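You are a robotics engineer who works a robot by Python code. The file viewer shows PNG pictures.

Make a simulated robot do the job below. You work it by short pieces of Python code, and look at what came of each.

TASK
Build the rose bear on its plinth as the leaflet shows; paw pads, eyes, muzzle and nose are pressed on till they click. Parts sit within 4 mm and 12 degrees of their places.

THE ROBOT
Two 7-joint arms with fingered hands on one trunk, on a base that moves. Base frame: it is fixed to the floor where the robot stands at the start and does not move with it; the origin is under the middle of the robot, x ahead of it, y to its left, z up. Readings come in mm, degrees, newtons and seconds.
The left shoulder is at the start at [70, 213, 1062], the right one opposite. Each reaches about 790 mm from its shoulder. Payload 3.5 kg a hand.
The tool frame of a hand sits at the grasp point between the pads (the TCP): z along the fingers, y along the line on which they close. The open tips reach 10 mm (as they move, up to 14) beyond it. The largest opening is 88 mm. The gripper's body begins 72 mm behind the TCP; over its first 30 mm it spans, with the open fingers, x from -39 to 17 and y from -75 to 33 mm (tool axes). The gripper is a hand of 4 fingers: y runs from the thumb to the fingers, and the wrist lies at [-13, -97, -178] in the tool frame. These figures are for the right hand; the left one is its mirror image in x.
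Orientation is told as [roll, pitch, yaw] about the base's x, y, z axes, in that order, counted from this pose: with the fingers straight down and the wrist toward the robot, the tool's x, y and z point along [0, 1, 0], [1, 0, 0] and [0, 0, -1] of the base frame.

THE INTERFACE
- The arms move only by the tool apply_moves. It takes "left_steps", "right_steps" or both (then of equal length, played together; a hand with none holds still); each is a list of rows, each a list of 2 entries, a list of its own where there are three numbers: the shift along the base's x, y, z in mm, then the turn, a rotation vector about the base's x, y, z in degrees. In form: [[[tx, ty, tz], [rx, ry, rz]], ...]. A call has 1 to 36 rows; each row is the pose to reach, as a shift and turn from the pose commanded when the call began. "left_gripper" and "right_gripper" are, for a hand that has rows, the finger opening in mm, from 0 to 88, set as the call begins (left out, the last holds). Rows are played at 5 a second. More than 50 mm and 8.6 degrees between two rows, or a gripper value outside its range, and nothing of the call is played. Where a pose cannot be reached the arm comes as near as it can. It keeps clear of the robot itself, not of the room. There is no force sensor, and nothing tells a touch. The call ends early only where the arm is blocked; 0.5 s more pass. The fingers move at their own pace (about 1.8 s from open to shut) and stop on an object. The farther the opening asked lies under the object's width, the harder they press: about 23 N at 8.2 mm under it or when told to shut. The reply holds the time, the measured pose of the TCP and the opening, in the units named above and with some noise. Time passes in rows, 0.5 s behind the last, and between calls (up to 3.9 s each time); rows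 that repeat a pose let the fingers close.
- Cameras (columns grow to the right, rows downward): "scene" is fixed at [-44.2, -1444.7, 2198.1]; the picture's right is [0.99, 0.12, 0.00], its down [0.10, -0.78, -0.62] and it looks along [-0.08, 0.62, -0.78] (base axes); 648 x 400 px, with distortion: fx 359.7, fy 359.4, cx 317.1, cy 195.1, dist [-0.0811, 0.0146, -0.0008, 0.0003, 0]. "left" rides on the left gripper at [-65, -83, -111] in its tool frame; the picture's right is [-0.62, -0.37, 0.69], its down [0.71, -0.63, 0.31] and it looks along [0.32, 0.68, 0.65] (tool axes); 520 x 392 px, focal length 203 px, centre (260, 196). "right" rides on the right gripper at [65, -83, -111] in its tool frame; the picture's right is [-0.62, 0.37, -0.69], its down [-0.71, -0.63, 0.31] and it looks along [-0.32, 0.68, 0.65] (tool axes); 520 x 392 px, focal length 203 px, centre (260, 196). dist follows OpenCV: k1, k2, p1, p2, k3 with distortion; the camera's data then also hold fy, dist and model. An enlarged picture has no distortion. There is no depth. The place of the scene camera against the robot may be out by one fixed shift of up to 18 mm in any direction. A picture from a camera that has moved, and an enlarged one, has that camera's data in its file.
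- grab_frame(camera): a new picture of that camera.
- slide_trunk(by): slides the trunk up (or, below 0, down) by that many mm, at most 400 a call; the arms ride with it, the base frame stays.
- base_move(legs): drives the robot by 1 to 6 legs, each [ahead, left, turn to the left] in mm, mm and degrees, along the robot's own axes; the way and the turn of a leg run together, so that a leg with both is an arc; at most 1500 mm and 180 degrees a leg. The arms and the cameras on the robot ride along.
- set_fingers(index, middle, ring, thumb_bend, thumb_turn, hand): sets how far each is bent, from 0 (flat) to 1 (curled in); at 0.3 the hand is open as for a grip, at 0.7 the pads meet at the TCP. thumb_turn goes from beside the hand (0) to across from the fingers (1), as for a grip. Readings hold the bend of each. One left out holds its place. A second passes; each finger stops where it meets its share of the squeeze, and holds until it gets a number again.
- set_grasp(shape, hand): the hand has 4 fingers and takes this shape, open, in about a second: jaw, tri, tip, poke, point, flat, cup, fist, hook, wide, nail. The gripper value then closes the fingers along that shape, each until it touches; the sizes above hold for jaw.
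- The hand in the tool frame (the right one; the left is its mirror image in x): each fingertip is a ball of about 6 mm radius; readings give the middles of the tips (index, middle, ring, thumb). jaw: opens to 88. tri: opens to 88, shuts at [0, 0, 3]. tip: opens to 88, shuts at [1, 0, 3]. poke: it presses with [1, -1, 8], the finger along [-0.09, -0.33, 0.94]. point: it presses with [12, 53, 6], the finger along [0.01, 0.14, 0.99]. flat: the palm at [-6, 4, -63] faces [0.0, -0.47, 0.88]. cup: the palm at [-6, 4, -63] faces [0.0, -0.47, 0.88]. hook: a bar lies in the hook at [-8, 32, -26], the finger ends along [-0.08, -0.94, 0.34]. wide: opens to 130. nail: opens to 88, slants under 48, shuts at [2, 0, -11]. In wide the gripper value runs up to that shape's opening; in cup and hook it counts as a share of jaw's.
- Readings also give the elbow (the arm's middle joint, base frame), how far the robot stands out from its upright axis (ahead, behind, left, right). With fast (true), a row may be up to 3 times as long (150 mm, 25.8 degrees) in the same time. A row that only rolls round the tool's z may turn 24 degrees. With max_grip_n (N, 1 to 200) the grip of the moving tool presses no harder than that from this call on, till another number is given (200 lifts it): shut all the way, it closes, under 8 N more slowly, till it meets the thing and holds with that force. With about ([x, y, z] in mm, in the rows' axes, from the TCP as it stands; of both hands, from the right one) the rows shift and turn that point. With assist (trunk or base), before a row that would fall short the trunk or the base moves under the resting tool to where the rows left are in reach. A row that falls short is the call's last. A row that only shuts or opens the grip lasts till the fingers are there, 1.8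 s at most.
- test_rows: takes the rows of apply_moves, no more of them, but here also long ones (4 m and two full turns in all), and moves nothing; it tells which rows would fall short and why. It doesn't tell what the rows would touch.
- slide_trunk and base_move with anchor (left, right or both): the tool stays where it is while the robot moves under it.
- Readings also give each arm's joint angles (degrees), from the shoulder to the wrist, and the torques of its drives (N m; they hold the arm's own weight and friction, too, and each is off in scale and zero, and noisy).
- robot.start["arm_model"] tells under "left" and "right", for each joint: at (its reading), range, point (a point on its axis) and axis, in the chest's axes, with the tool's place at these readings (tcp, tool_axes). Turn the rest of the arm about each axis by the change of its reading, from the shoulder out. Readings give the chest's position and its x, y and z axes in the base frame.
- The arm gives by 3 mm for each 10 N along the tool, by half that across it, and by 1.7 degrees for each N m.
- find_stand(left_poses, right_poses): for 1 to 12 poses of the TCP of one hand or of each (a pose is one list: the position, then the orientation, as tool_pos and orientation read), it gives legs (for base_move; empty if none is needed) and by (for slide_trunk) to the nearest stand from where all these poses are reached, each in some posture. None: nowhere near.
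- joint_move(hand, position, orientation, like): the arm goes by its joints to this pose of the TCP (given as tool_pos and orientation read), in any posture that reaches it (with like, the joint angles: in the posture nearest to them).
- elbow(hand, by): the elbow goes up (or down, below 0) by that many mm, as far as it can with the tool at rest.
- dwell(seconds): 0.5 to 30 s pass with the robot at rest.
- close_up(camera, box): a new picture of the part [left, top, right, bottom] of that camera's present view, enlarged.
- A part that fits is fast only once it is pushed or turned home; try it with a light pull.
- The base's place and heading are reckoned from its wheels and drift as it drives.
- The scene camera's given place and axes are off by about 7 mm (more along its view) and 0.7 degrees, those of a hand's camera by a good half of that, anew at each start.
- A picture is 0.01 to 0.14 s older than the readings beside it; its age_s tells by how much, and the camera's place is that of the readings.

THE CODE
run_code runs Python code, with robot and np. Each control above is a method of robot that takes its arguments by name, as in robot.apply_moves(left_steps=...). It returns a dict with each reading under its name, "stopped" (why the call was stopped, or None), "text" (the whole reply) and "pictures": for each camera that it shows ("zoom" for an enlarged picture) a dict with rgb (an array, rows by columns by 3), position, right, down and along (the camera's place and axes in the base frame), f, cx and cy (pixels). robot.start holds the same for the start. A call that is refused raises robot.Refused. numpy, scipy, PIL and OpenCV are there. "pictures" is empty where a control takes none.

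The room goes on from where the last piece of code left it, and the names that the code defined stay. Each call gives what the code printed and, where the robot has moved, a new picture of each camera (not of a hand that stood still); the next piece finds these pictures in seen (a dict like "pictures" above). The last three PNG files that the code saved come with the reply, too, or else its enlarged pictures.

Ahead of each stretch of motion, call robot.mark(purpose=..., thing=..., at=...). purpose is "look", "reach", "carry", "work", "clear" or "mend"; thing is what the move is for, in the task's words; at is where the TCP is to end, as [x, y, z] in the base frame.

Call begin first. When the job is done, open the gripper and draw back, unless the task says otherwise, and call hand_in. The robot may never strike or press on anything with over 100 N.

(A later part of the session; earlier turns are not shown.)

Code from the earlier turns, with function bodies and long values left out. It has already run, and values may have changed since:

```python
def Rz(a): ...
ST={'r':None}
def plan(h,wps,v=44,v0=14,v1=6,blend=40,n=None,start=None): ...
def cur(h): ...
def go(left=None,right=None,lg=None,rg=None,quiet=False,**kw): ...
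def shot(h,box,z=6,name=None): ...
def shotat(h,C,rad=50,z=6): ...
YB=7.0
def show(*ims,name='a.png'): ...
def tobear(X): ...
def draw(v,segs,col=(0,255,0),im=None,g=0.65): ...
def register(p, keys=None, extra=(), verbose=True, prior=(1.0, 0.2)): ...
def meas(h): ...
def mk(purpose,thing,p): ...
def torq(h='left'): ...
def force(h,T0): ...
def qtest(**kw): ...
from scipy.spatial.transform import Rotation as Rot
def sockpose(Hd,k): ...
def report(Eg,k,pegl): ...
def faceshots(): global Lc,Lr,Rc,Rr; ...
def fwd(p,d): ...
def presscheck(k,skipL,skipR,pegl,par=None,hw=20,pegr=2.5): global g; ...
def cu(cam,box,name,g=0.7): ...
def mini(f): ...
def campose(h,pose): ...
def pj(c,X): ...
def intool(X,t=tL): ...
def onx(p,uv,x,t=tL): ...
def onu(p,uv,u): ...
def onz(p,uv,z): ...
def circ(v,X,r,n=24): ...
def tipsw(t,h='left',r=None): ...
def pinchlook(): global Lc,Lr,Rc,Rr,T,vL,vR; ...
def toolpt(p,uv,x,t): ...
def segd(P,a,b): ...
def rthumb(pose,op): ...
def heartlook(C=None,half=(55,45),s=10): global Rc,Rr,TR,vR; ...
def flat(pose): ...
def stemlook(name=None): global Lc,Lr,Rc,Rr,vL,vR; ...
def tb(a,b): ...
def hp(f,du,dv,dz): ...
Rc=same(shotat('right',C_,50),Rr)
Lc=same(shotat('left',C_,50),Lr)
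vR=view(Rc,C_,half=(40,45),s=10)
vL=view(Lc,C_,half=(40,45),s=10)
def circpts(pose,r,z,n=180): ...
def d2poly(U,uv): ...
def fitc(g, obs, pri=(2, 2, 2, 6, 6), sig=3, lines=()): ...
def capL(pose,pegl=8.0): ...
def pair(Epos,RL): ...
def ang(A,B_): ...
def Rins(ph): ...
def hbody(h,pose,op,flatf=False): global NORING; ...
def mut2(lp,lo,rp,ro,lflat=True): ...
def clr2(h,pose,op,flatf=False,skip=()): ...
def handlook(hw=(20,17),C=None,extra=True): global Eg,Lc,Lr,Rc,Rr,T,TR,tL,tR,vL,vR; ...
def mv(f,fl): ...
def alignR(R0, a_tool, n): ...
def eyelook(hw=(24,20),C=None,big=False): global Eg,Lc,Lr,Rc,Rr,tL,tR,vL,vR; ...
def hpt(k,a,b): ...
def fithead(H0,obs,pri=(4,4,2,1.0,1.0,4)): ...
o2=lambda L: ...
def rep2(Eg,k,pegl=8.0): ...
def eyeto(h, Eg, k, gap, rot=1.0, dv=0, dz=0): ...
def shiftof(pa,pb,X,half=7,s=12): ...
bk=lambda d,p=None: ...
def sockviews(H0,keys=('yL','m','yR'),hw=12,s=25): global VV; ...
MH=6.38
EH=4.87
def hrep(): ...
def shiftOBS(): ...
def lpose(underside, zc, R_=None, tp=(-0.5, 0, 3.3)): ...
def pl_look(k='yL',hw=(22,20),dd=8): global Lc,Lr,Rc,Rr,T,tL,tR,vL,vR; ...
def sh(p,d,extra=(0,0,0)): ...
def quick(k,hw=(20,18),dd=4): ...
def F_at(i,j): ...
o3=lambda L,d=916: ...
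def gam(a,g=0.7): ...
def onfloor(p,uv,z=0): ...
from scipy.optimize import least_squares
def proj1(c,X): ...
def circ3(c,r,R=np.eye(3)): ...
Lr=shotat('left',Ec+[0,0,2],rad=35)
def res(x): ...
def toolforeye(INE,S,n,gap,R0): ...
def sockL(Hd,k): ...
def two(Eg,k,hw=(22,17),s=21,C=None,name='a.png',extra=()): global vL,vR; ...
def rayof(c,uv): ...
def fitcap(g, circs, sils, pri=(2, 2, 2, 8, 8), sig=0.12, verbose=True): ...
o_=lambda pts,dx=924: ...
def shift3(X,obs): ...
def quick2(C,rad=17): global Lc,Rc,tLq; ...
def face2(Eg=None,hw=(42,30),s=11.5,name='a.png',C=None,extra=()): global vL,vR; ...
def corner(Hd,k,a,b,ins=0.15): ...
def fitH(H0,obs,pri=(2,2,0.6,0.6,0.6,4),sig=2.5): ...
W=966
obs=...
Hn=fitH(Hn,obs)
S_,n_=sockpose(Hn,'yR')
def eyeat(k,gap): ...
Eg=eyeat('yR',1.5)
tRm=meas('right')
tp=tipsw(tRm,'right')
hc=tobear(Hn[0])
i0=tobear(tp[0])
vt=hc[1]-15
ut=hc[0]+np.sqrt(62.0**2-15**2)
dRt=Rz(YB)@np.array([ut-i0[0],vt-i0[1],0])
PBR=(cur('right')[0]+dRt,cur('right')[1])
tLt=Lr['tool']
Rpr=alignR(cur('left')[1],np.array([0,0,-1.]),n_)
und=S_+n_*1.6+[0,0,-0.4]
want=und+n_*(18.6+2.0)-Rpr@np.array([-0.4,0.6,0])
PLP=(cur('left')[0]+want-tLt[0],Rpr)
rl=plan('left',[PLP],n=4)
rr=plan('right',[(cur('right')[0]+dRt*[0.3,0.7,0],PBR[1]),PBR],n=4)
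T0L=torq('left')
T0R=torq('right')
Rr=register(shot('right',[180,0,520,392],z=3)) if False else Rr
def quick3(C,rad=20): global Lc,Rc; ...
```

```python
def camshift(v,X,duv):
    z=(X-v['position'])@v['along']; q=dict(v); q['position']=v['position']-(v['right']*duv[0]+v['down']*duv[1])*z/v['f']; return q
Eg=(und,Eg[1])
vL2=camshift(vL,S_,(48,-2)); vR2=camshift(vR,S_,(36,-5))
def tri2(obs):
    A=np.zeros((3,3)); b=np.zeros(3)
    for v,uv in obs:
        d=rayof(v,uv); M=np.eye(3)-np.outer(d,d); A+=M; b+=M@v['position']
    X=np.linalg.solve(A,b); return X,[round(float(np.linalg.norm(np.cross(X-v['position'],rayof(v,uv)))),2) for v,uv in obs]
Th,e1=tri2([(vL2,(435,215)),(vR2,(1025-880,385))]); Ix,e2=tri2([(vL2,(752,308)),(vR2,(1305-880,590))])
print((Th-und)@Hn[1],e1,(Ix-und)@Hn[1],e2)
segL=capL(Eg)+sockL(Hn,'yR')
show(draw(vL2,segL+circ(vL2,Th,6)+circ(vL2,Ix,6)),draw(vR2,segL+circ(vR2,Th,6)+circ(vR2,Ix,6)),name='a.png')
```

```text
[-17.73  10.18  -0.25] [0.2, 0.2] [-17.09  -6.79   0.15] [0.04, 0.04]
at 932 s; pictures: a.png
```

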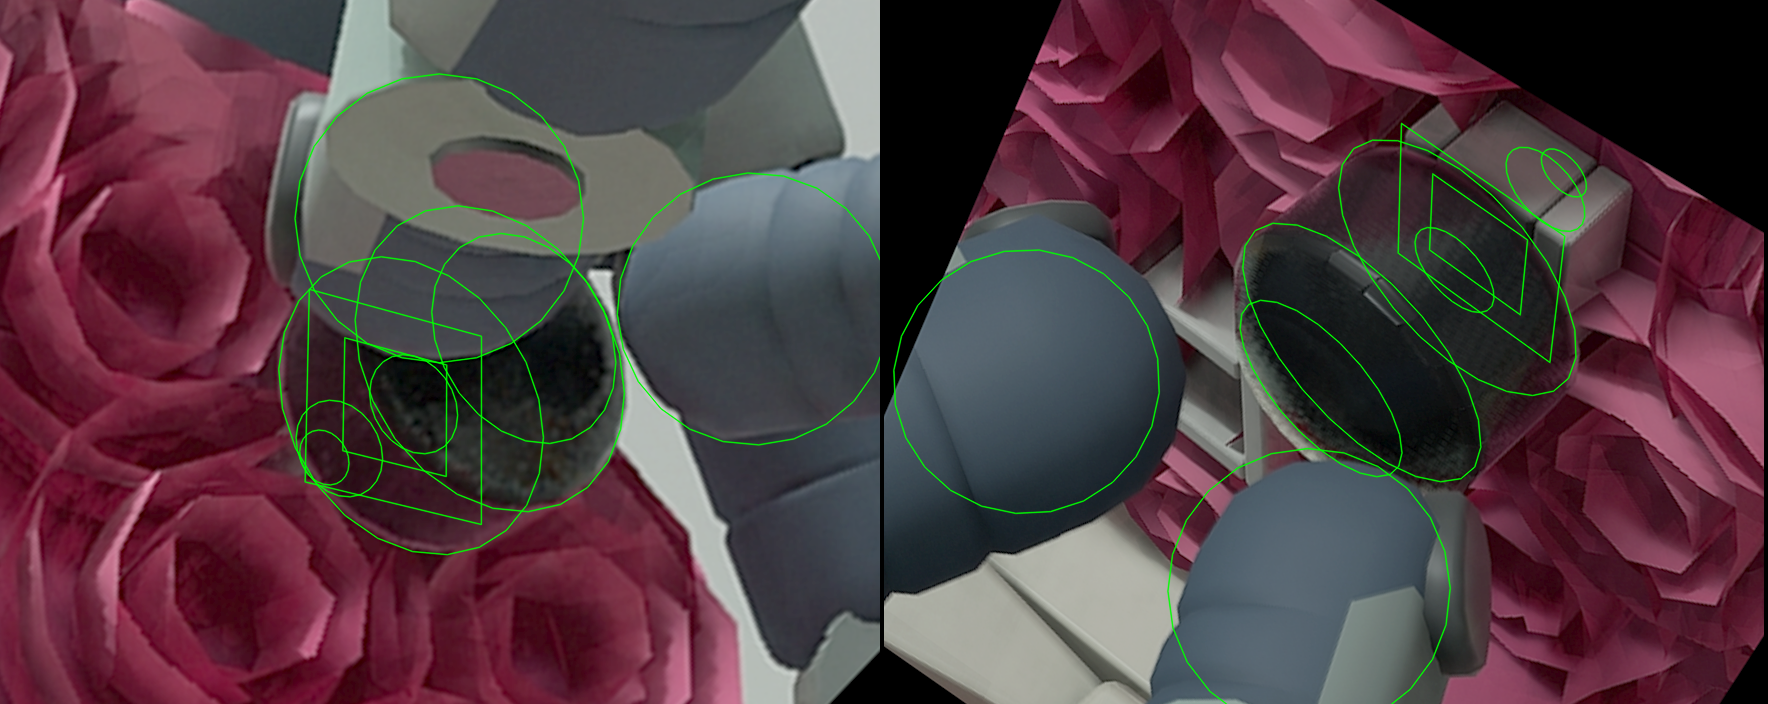

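```python
cL=cur('left'); cR=cur('right'); mL0=meas('left')[0]; mR0=meas('right')[0]
lat=Hn[1][:,1]*(-0.7)
def pr(a,b): return (cL[0]+lat-n_*a,cL[1]),(cR[0]+n_*b,cR[1])
st=[pr(2.5,0.7),pr(4.5,2),pr(7,4),pr(9.5,5.8),pr(12,7.5)]
mk('work','eye',st[-1][0][0])
go(left=[s[0] for s in st],right=[s[1] for s in st])
print('moved',(meas('left')[0]-mL0)@Rz(YB),(meas('right')[0]-mR0)@Rz(YB),'F',force('left',T0L),force('right',T0R),ST['r']['left_fingertips'],ST['r']['right_fingertips'][0])
Lc0,Rc0=Lc,Rc
quick3(S_+n_*6)
two(Eg,'yR',hw=(20,16),s=22,C=S_+n_*8)
```

```text
t 933.8 left [ 601.59 -712.3   975.5 ] [90.4, -1.9, -86.9] err [-3.55  0.2   0.18] [ 0.15  0.32 -0.36] open 5.0 q [100, 2, 45, 98, -17, 83, -150] chest 1141.0
t 933.8 right [ 678.61 -738.84  966.1 ] [-11.9, -0.4, 52.5] err [-3.79 -0.44 -0.38] [ 0.38 -0.16 -0.56] open 81.7 q [104, 0, 47, 35, 19, -47, -94] chest 1141.0
moved [ 7.51 -0.26  1.2 ] [-7.61 -0.93  0.4 ] F [ 6.9  0.4 -0.8] [-4.3 -0.1 -1.5] [[-1.0, 9.1, 3.1], [6.6, -2.7, -40.3], [20.5, -6.7, -47.5], [0.3, -9.2, 2.9]] [2.8, 52.0, 0.5]
panel (704, 880, 3)
at 936 s; pictures: scene, right, left, a.png
```

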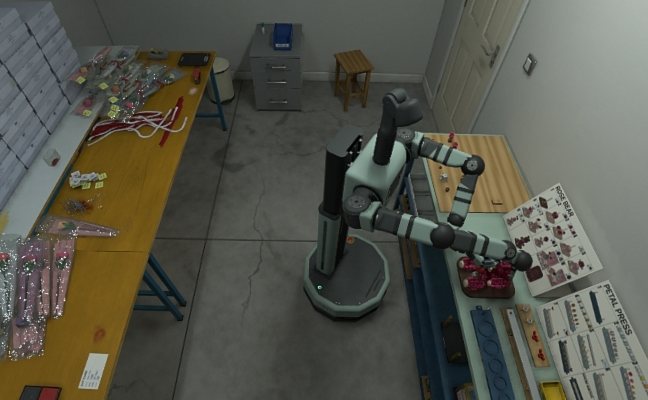

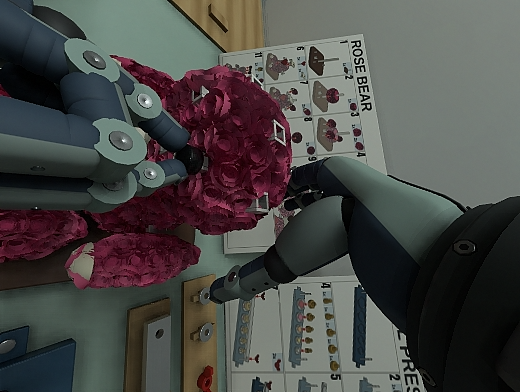

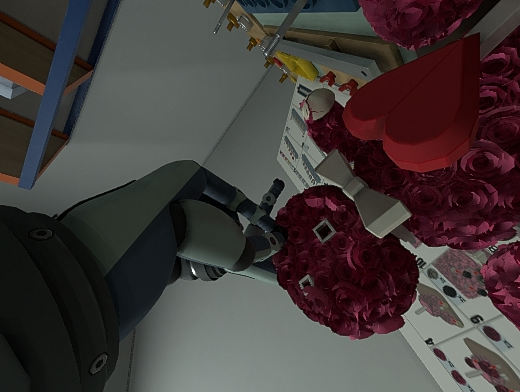

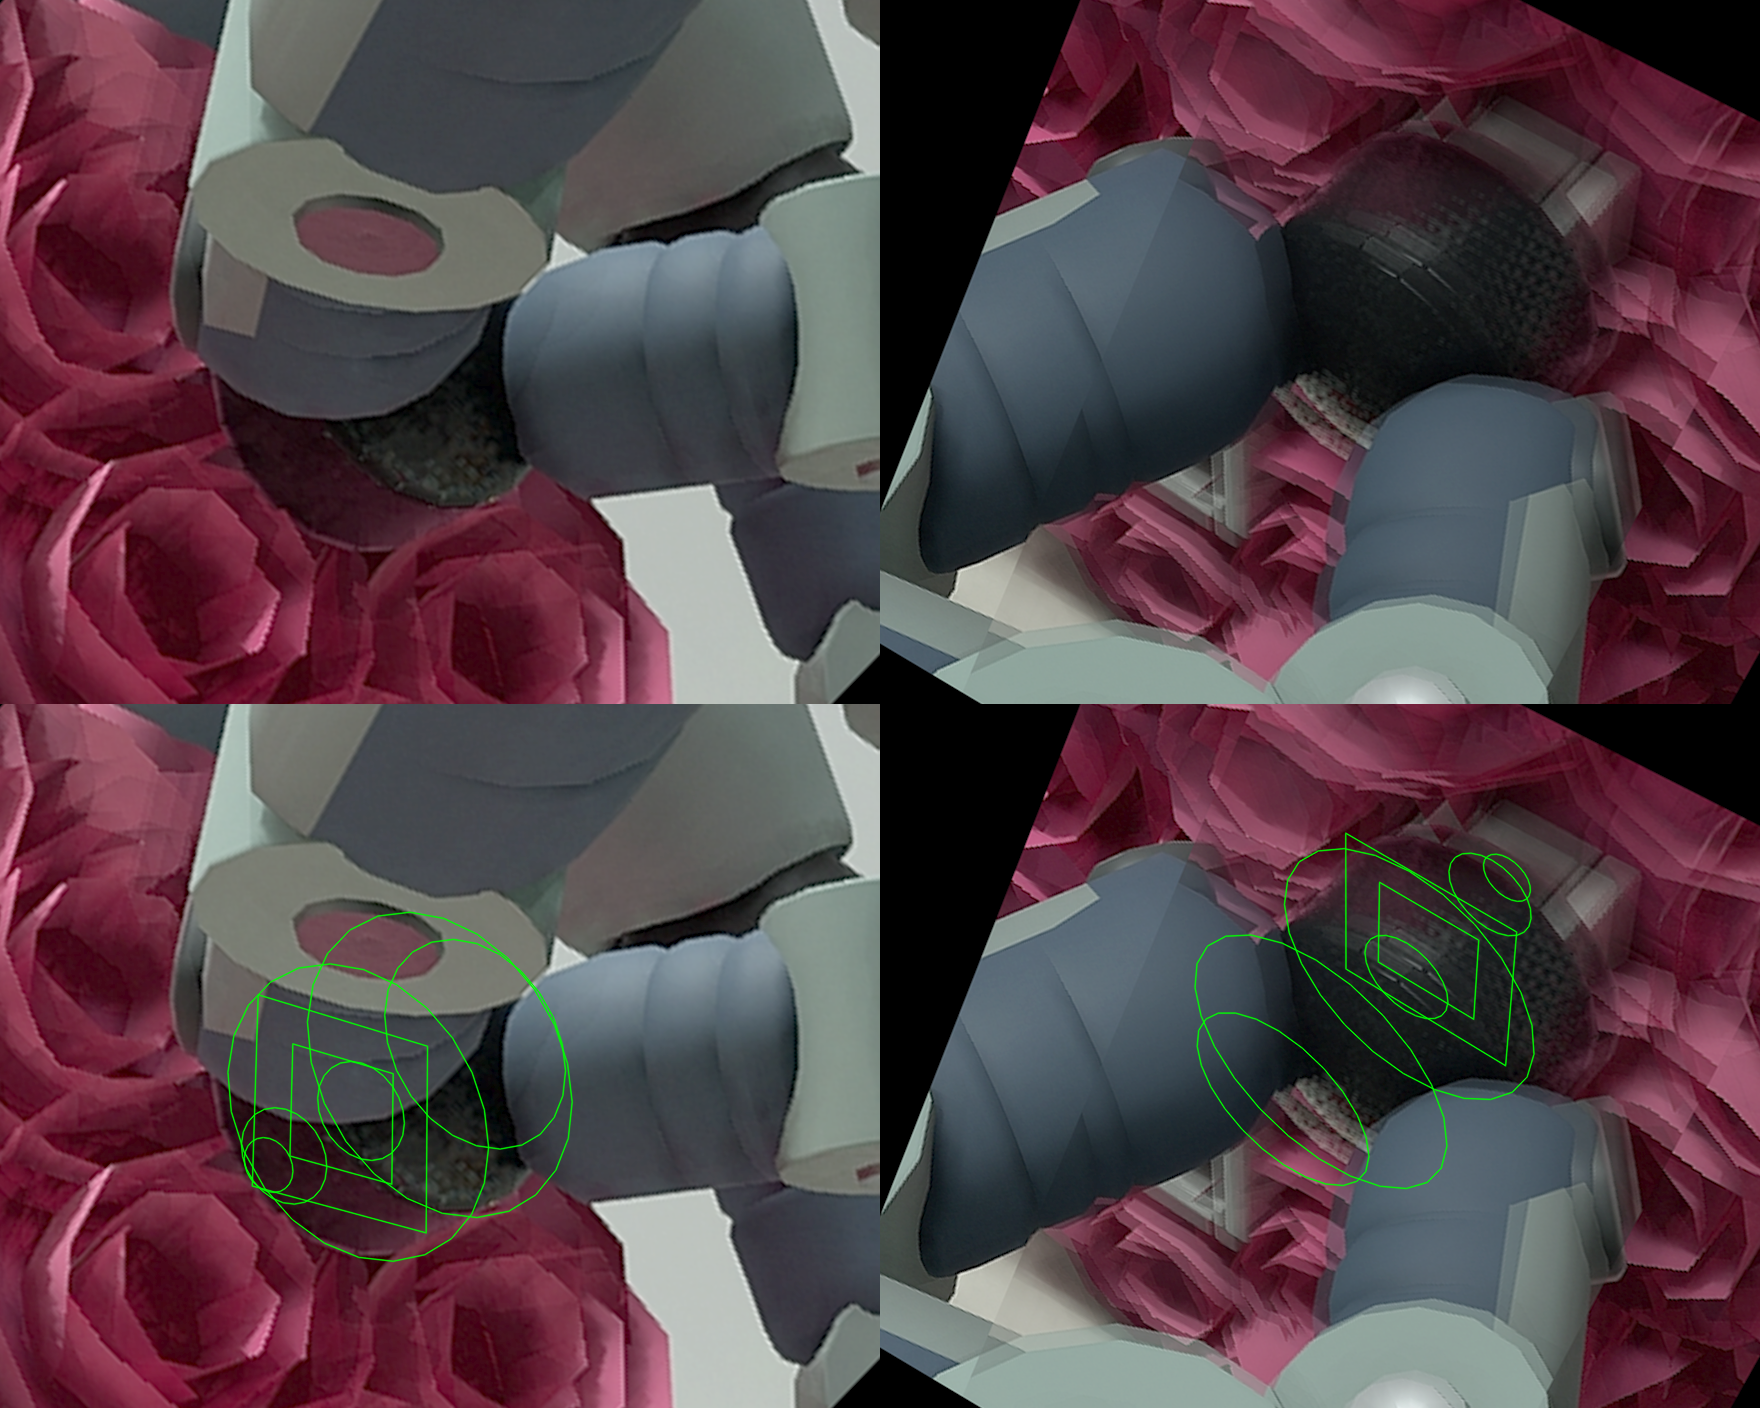

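```python
st=[pr(12.5,10),pr(13.5,12),pr(15,14)]
go(left=[s[0] for s in st],right=[s[1] for s in st])
print('moved',(meas('left')[0]-mL0)@Rz(YB),(meas('right')[0]-mR0)@Rz(YB),'F',force('left',T0L),force('right',T0R),ST['r']['left_fingertips'],ST['r']['right_fingertips'])
quick3(S_+n_*6,rad=14)
two(Eg,'yR',hw=(20,16),s=22,C=S_+n_*8)
```

```text
t 938.5 left [ 600.  -714.6  975.1] [90.2, -1.9, -87.2] err [-8.13 -2.3  -0.25] [ 0.14  0.52 -0.67] open 6.9 q [100, 2, 45, 98, -17, 83, -150] chest 1142.7
t 938.5 right [ 676.61 -738.85  966.7 ] [-12.1, -0.6, 51.8] err [ 0.69 -0.03  0.3 ] [ 0.42 -0.44 -1.26] open 78.9 q [106, 2, 48, 40, 20, -44, -94] chest 1142.7
moved [ 5.71 -2.41  0.8 ] [-9.6  -0.76  1.  ] F [12.7  2.2  0.7] [-13.1   0.7  -3.6] [[-0.3, 6.5, 2.9], [7.2, -2.8, -45.9], [20.9, -5.8, -52.0], [0.6, -9.5, 2.5]] [[2.7, 46.2, 2.6], [-8.7, 49.7, 3.3], [-23.0, 49.7, 0.0], [-0.3, -50.0, 1.5]]
panel (704, 880, 3)
at 940 s; pictures: scene, a.png
```

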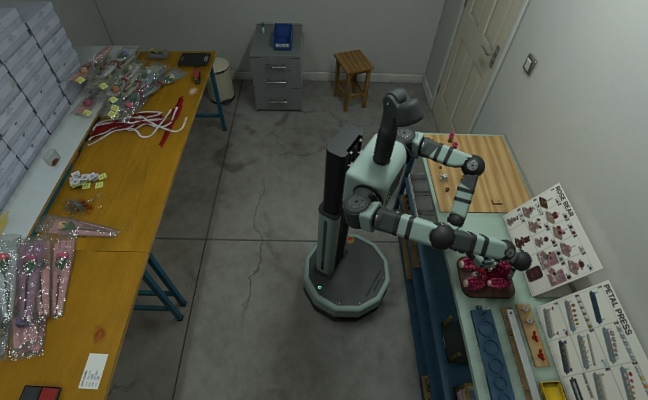

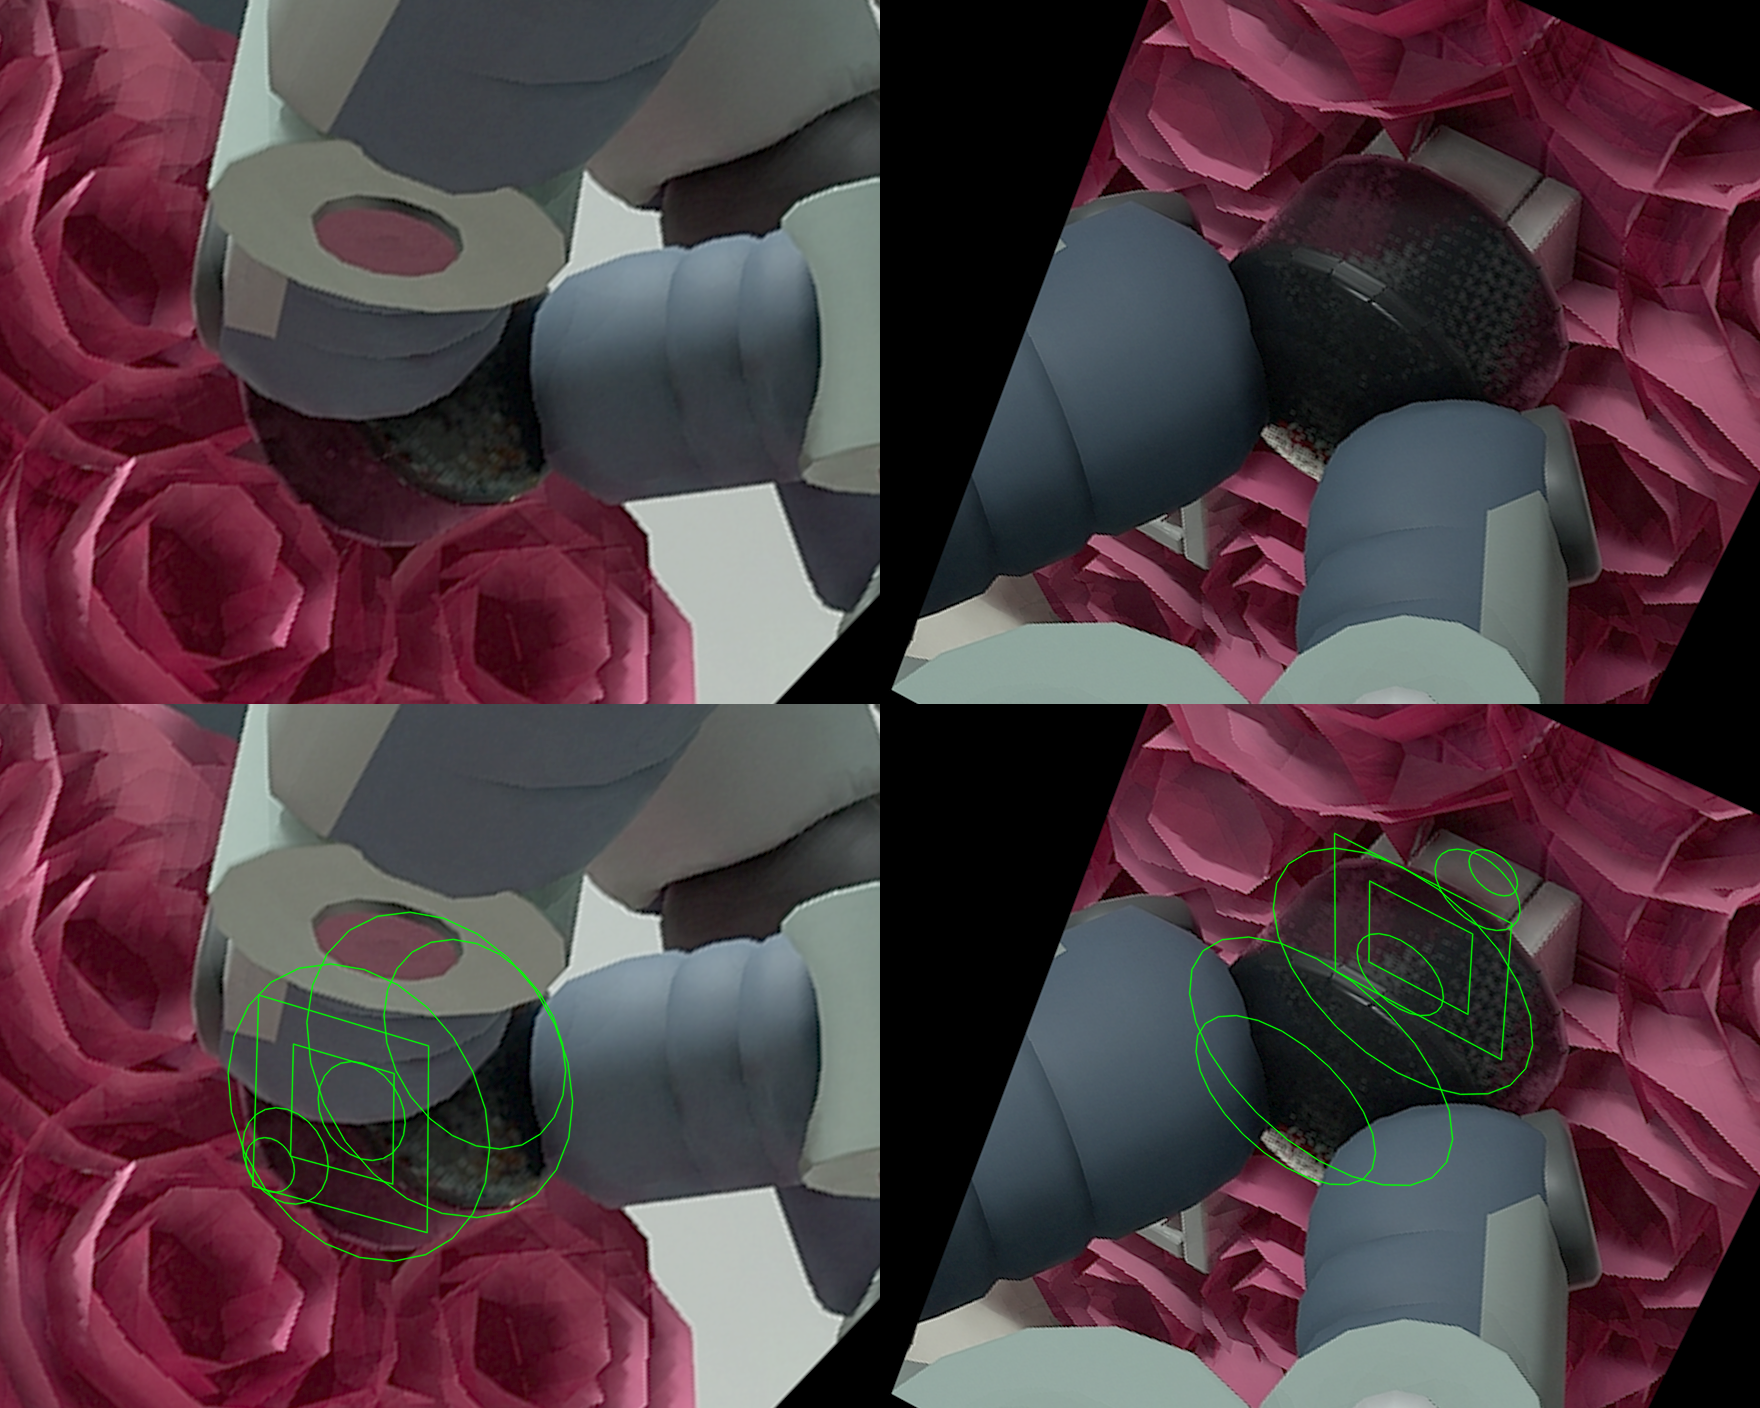

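```python
st=[pr(17.5,15.7),pr(20,17.5)]
go(left=[s[0] for s in st],right=[s[1] for s in st])
print('moved',(meas('left')[0]-mL0)@Rz(YB),(meas('right')[0]-mR0)@Rz(YB),'F',force('left',T0L),force('right',T0R),ST['r']['left_fingertips'],ST['r']['right_fingertips'])
quick3(S_+n_*6,rad=14)
two(Eg,'yR',hw=(20,16),s=22,C=S_+n_*8)
```

```text
t 942.7 left [ 600.61 -716.7   972.8 ] [90.0, -1.9, -87.3] err [-12.51  -4.73  -2.61] [ 0.13  0.71 -0.77] open 7.2 q [100, 2, 45, 98, -17, 83, -150] chest 1142.7
t 942.7 right [ 674.81 -739.26  967.4 ] [-12.4, -0.4, 51.1] err [ 2.39 -0.21  1.05] [ 0.07 -0.56 -1.96] open 79.0 q [106, 3, 48, 42, 20, -42, -94] chest 1142.7
moved [ 6.12 -4.56 -1.5 ] [-11.43  -1.     1.7 ] F [21.7 -1.9 -2.3] [-17.5   1.6  -3.7] [[-0.6, 7.7, 2.8], [6.7, -3.3, -45.0], [21.4, -4.5, -50.6], [1.2, -9.0, 2.4]] [[5.2, 48.5, 1.7], [-8.7, 49.7, 3.3], [-23.0, 49.7, 0.0], [-0.3, -50.0, 1.5]]
panel (704, 880, 3)
at 944 s; pictures: scene, right, a.png
```

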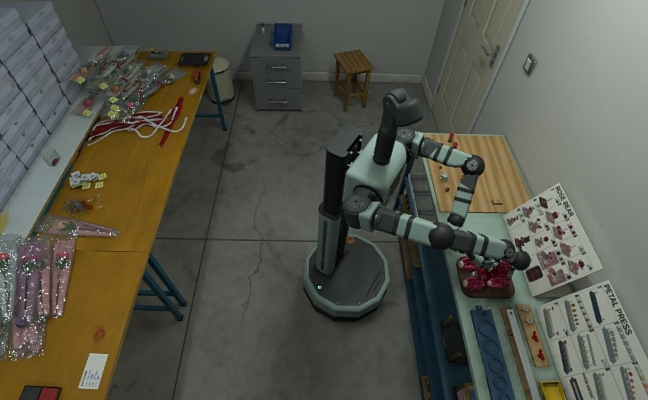

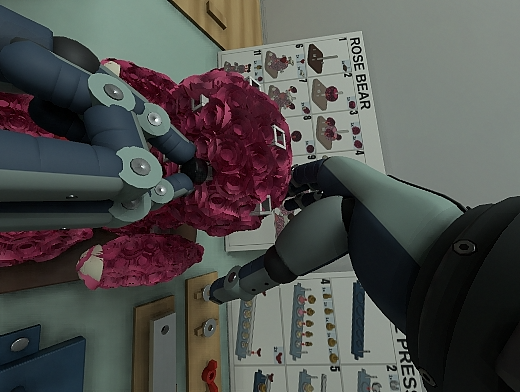

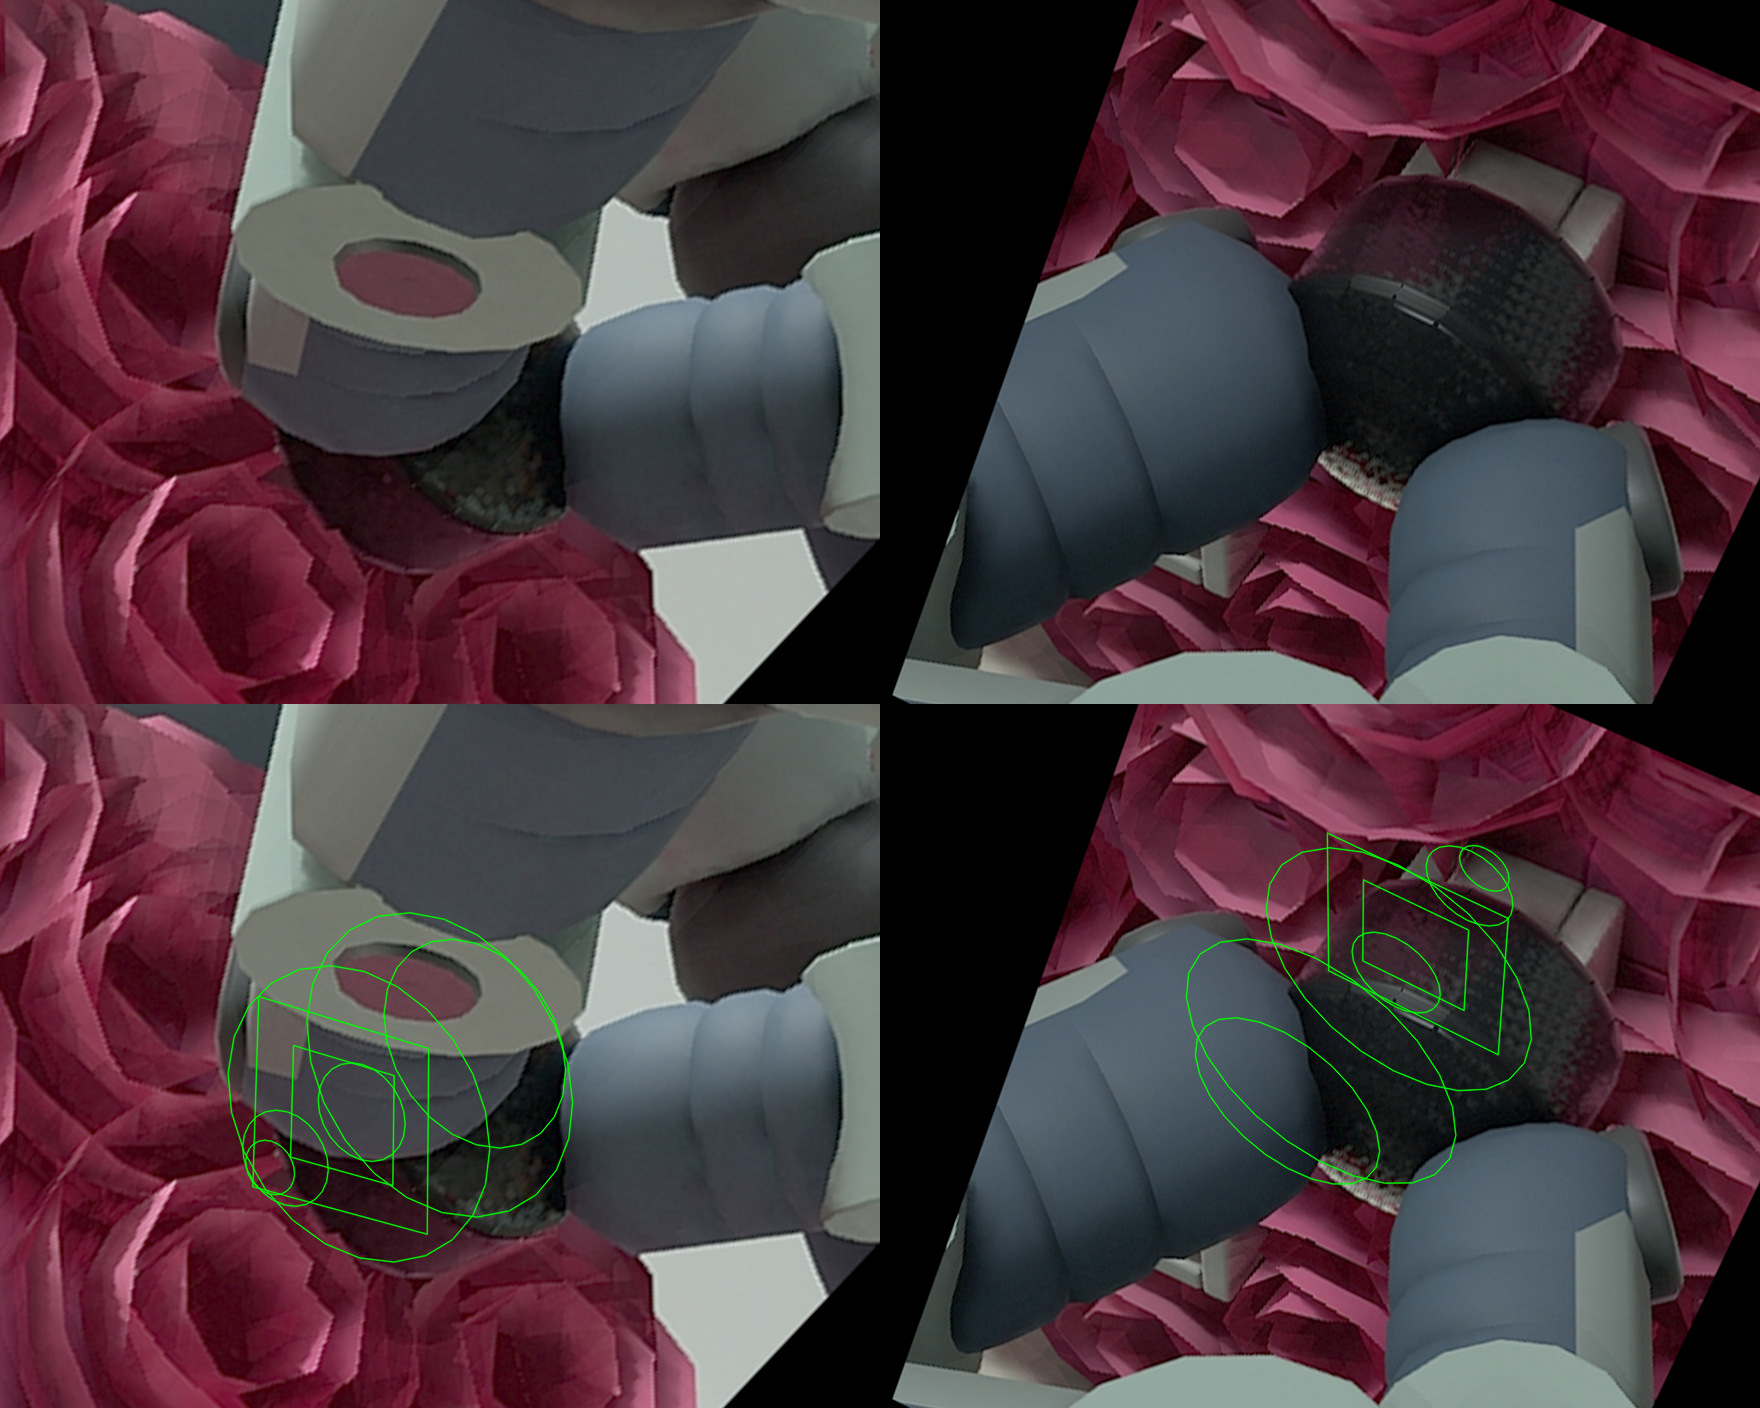

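```python
st=[pr(16,13.5),pr(12,9.5),pr(8,5.5),pr(4,1),pr(-2,-5)]
mk('clear','eye',st[-1][0][0])
go(left=[s[0] for s in st],right=[s[1] for s in st])
print('F',force('left',T0L),force('right',T0R),ST['r']['left_fingertips'],ST['r']['right_fingertips'])
faceshots()
face2(Eg)
```

```text
t 946.2 left [ 589.6  -715.05  975.3 ] [90.5, -1.9, -86.6] err [-1.57 -1.64  0.16] [ 0.15  0.22 -0.06] open 6.5 q [100, 1, 45, 99, -17, 86, -150] chest 1142.7
t 946.2 right [ 691.2  -737.48  965.5 ] [-11.8, -0.3, 52.8] err [-3.67  0.1  -1.13] [ 0.36 -0.02 -0.26] open 78.0 q [100, -6, 43, 22, 16, -55, -92] chest 1142.7
F [ 0.5 -0.7 -1. ] [-0.5 -0.3  0.4] [[-1.0, 6.8, 2.6], [6.6, -3.8, -43.8], [20.8, -4.9, -47.9], [0.0, -7.7, 2.0]] [[9.1, 35.9, 5.2], [-8.7, 49.7, 3.3], [-23.0, 49.7, 0.0], [-0.3, -50.0, 1.5]]
reg right 267 d [-0.79  2.15 -0.37 -0.02  0.03  0.24] rms 0.07 true-cmd [-3.74  2.23 -0.75] [0.34 0.01 0.04]
reg left 116 d [-0.05  2.25 -1.17  0.15  0.06  0.  ] rms 0.07 true-cmd [-1.73  1.64 -1.13] [ 0.29  0.26 -0.1 ]
panel (690, 966, 3)
at 974 s; pictures: scene, right, left, a.png
```

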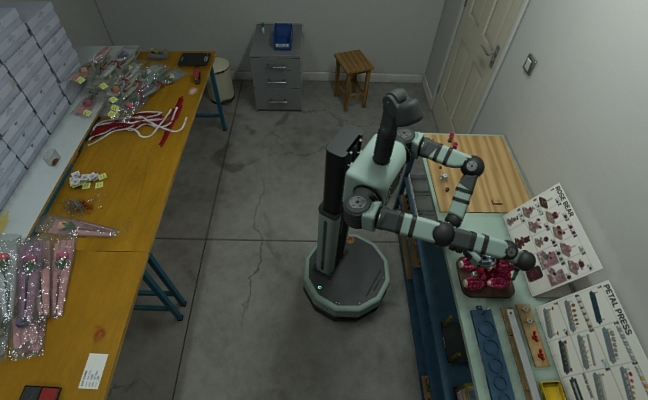

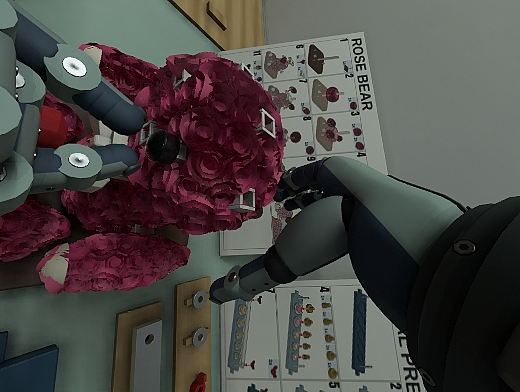

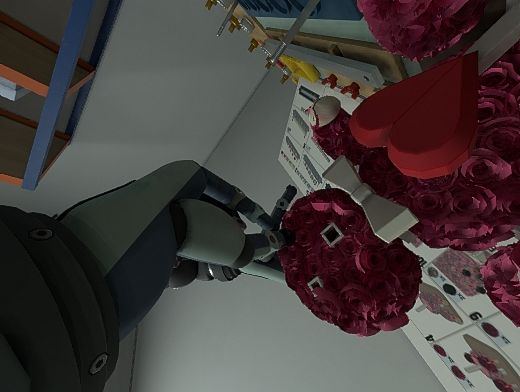

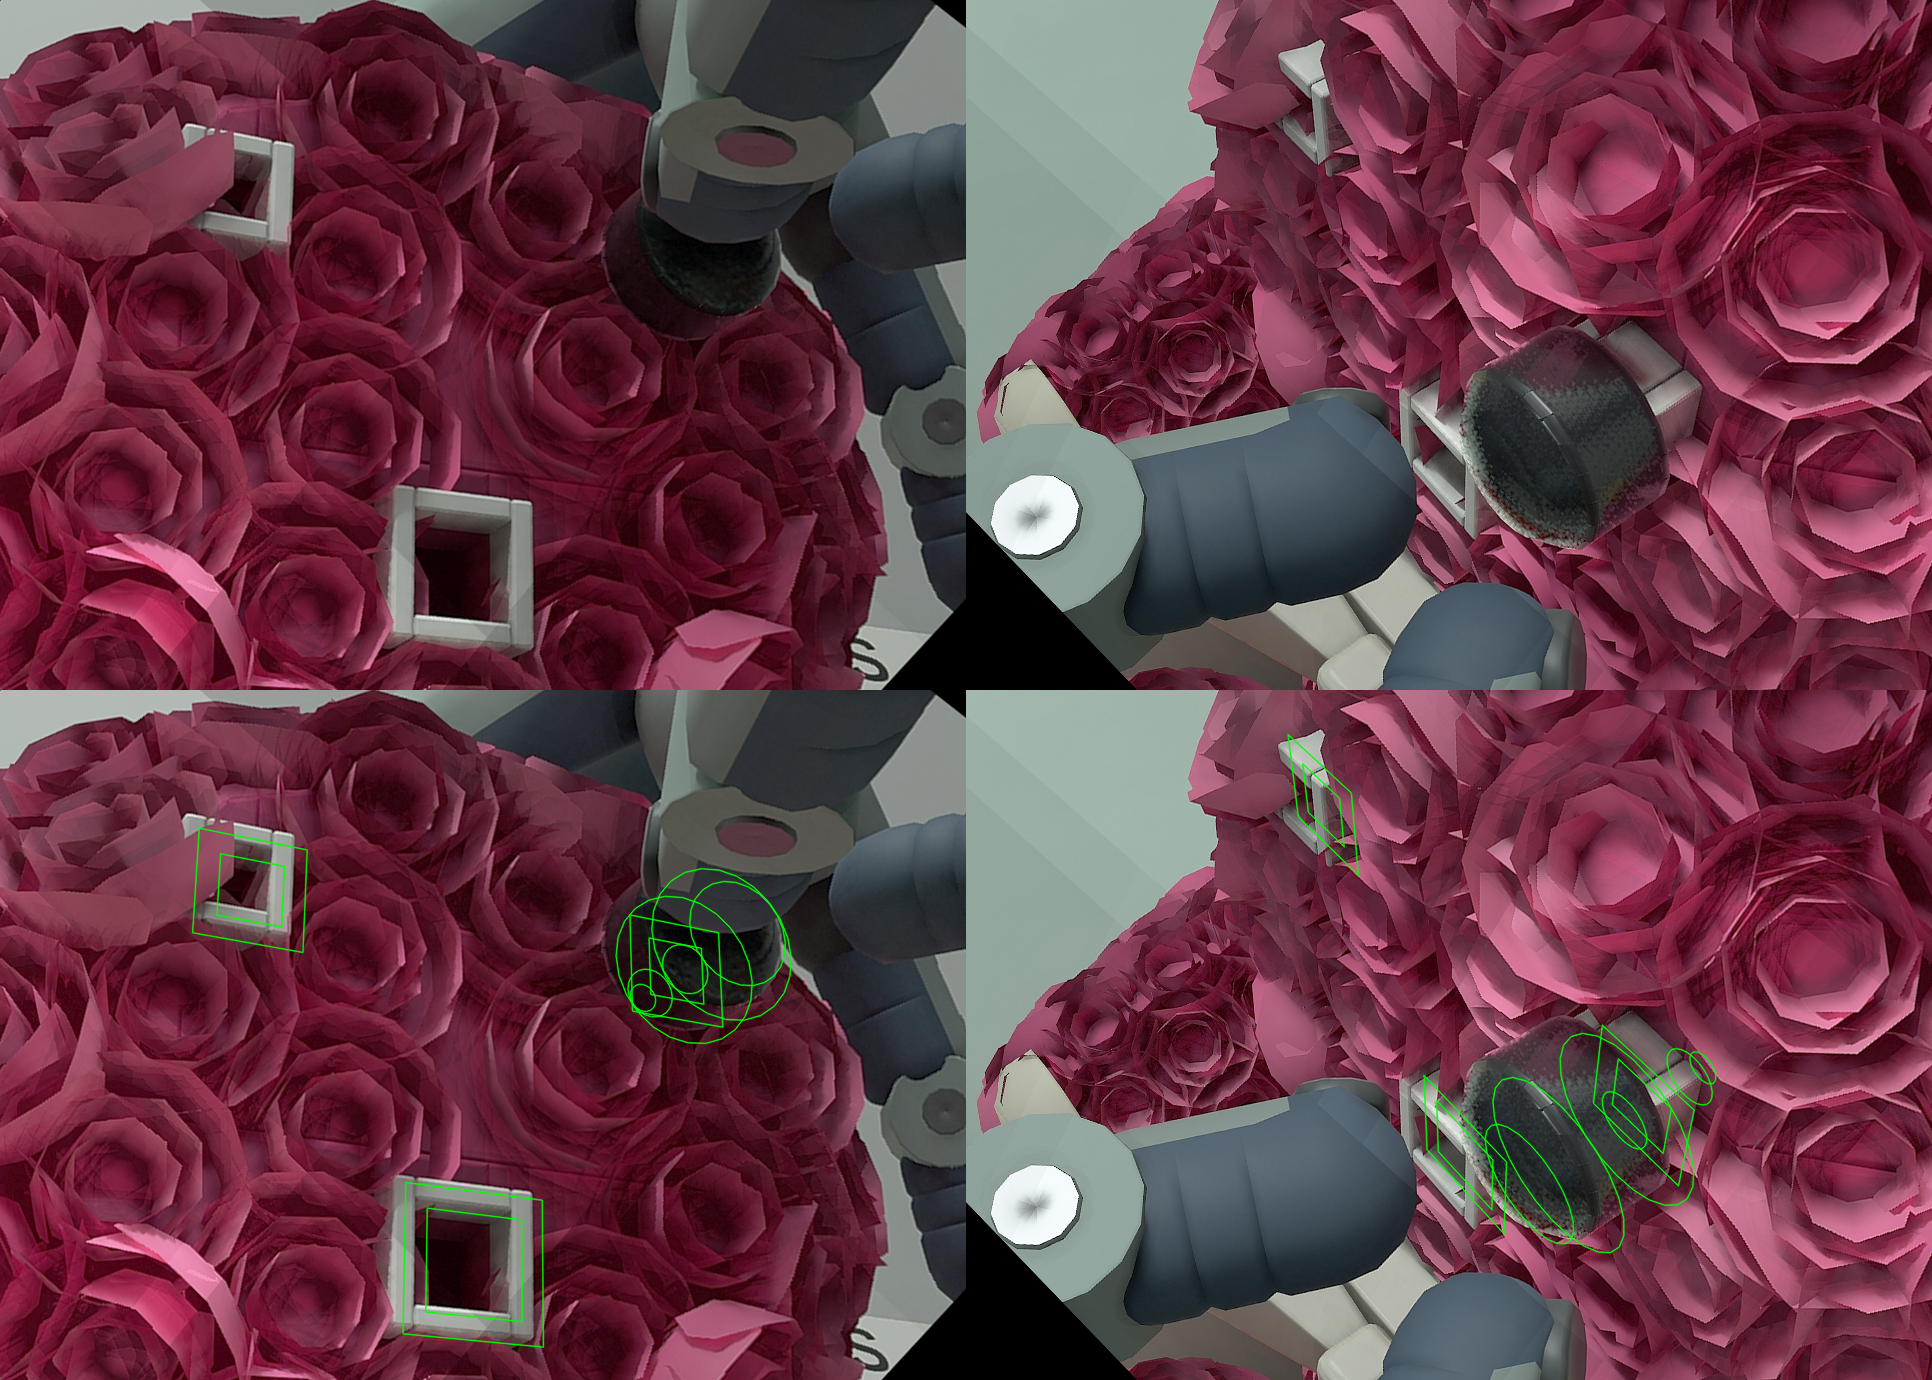

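```python
W=966
obs=[(vL,'m',1,1,(395,485)),(vL,'m',-1,1,(532,502)),(vL,'m',-1,-1,(532,646)),(vL,'m',1,-1,(391,633)),(vL,'yL',1,1,(184,124)),(vL,'yL',-1,1,(294,145)),(vL,'yL',-1,-1,(289,245)),
     (vR,'m',1,1,(1401-W,386)),(vR,'m',-1,-1,(1472-W,537)),(vR,'yL',1,1,(1279-W,55)),(vR,'yL',-1,1,(1320-W,93)),(vR,'yL',-1,-1,(1326-W,165)),(vR,'yR',-1,1,(1660-W,412))]
Hn=fitH(Hn,obs); hrep()
S_,n_=sockpose(Hn,'yR')
Eg=eyeat('yR',0)
two(Eg,'yR',hw=(18,15),s=25)
r=robot.grab_frame(camera='right'); print(r.get('right_fingertips'))
```

```text
[-1.9   2.04  0.03  0.08  0.3   0.22] [  0  -2  -2  -1   0   0   1  -1   2   0  -2   1  -1   1  -3  -3   5   0 -18 -14   2   5   3  13  -1   0]
head [ -1.71   0.12 119.41] [-0.04 -0.41 -1.36]
panel (750, 900, 3)
None
at 976 s; pictures: a.png
```

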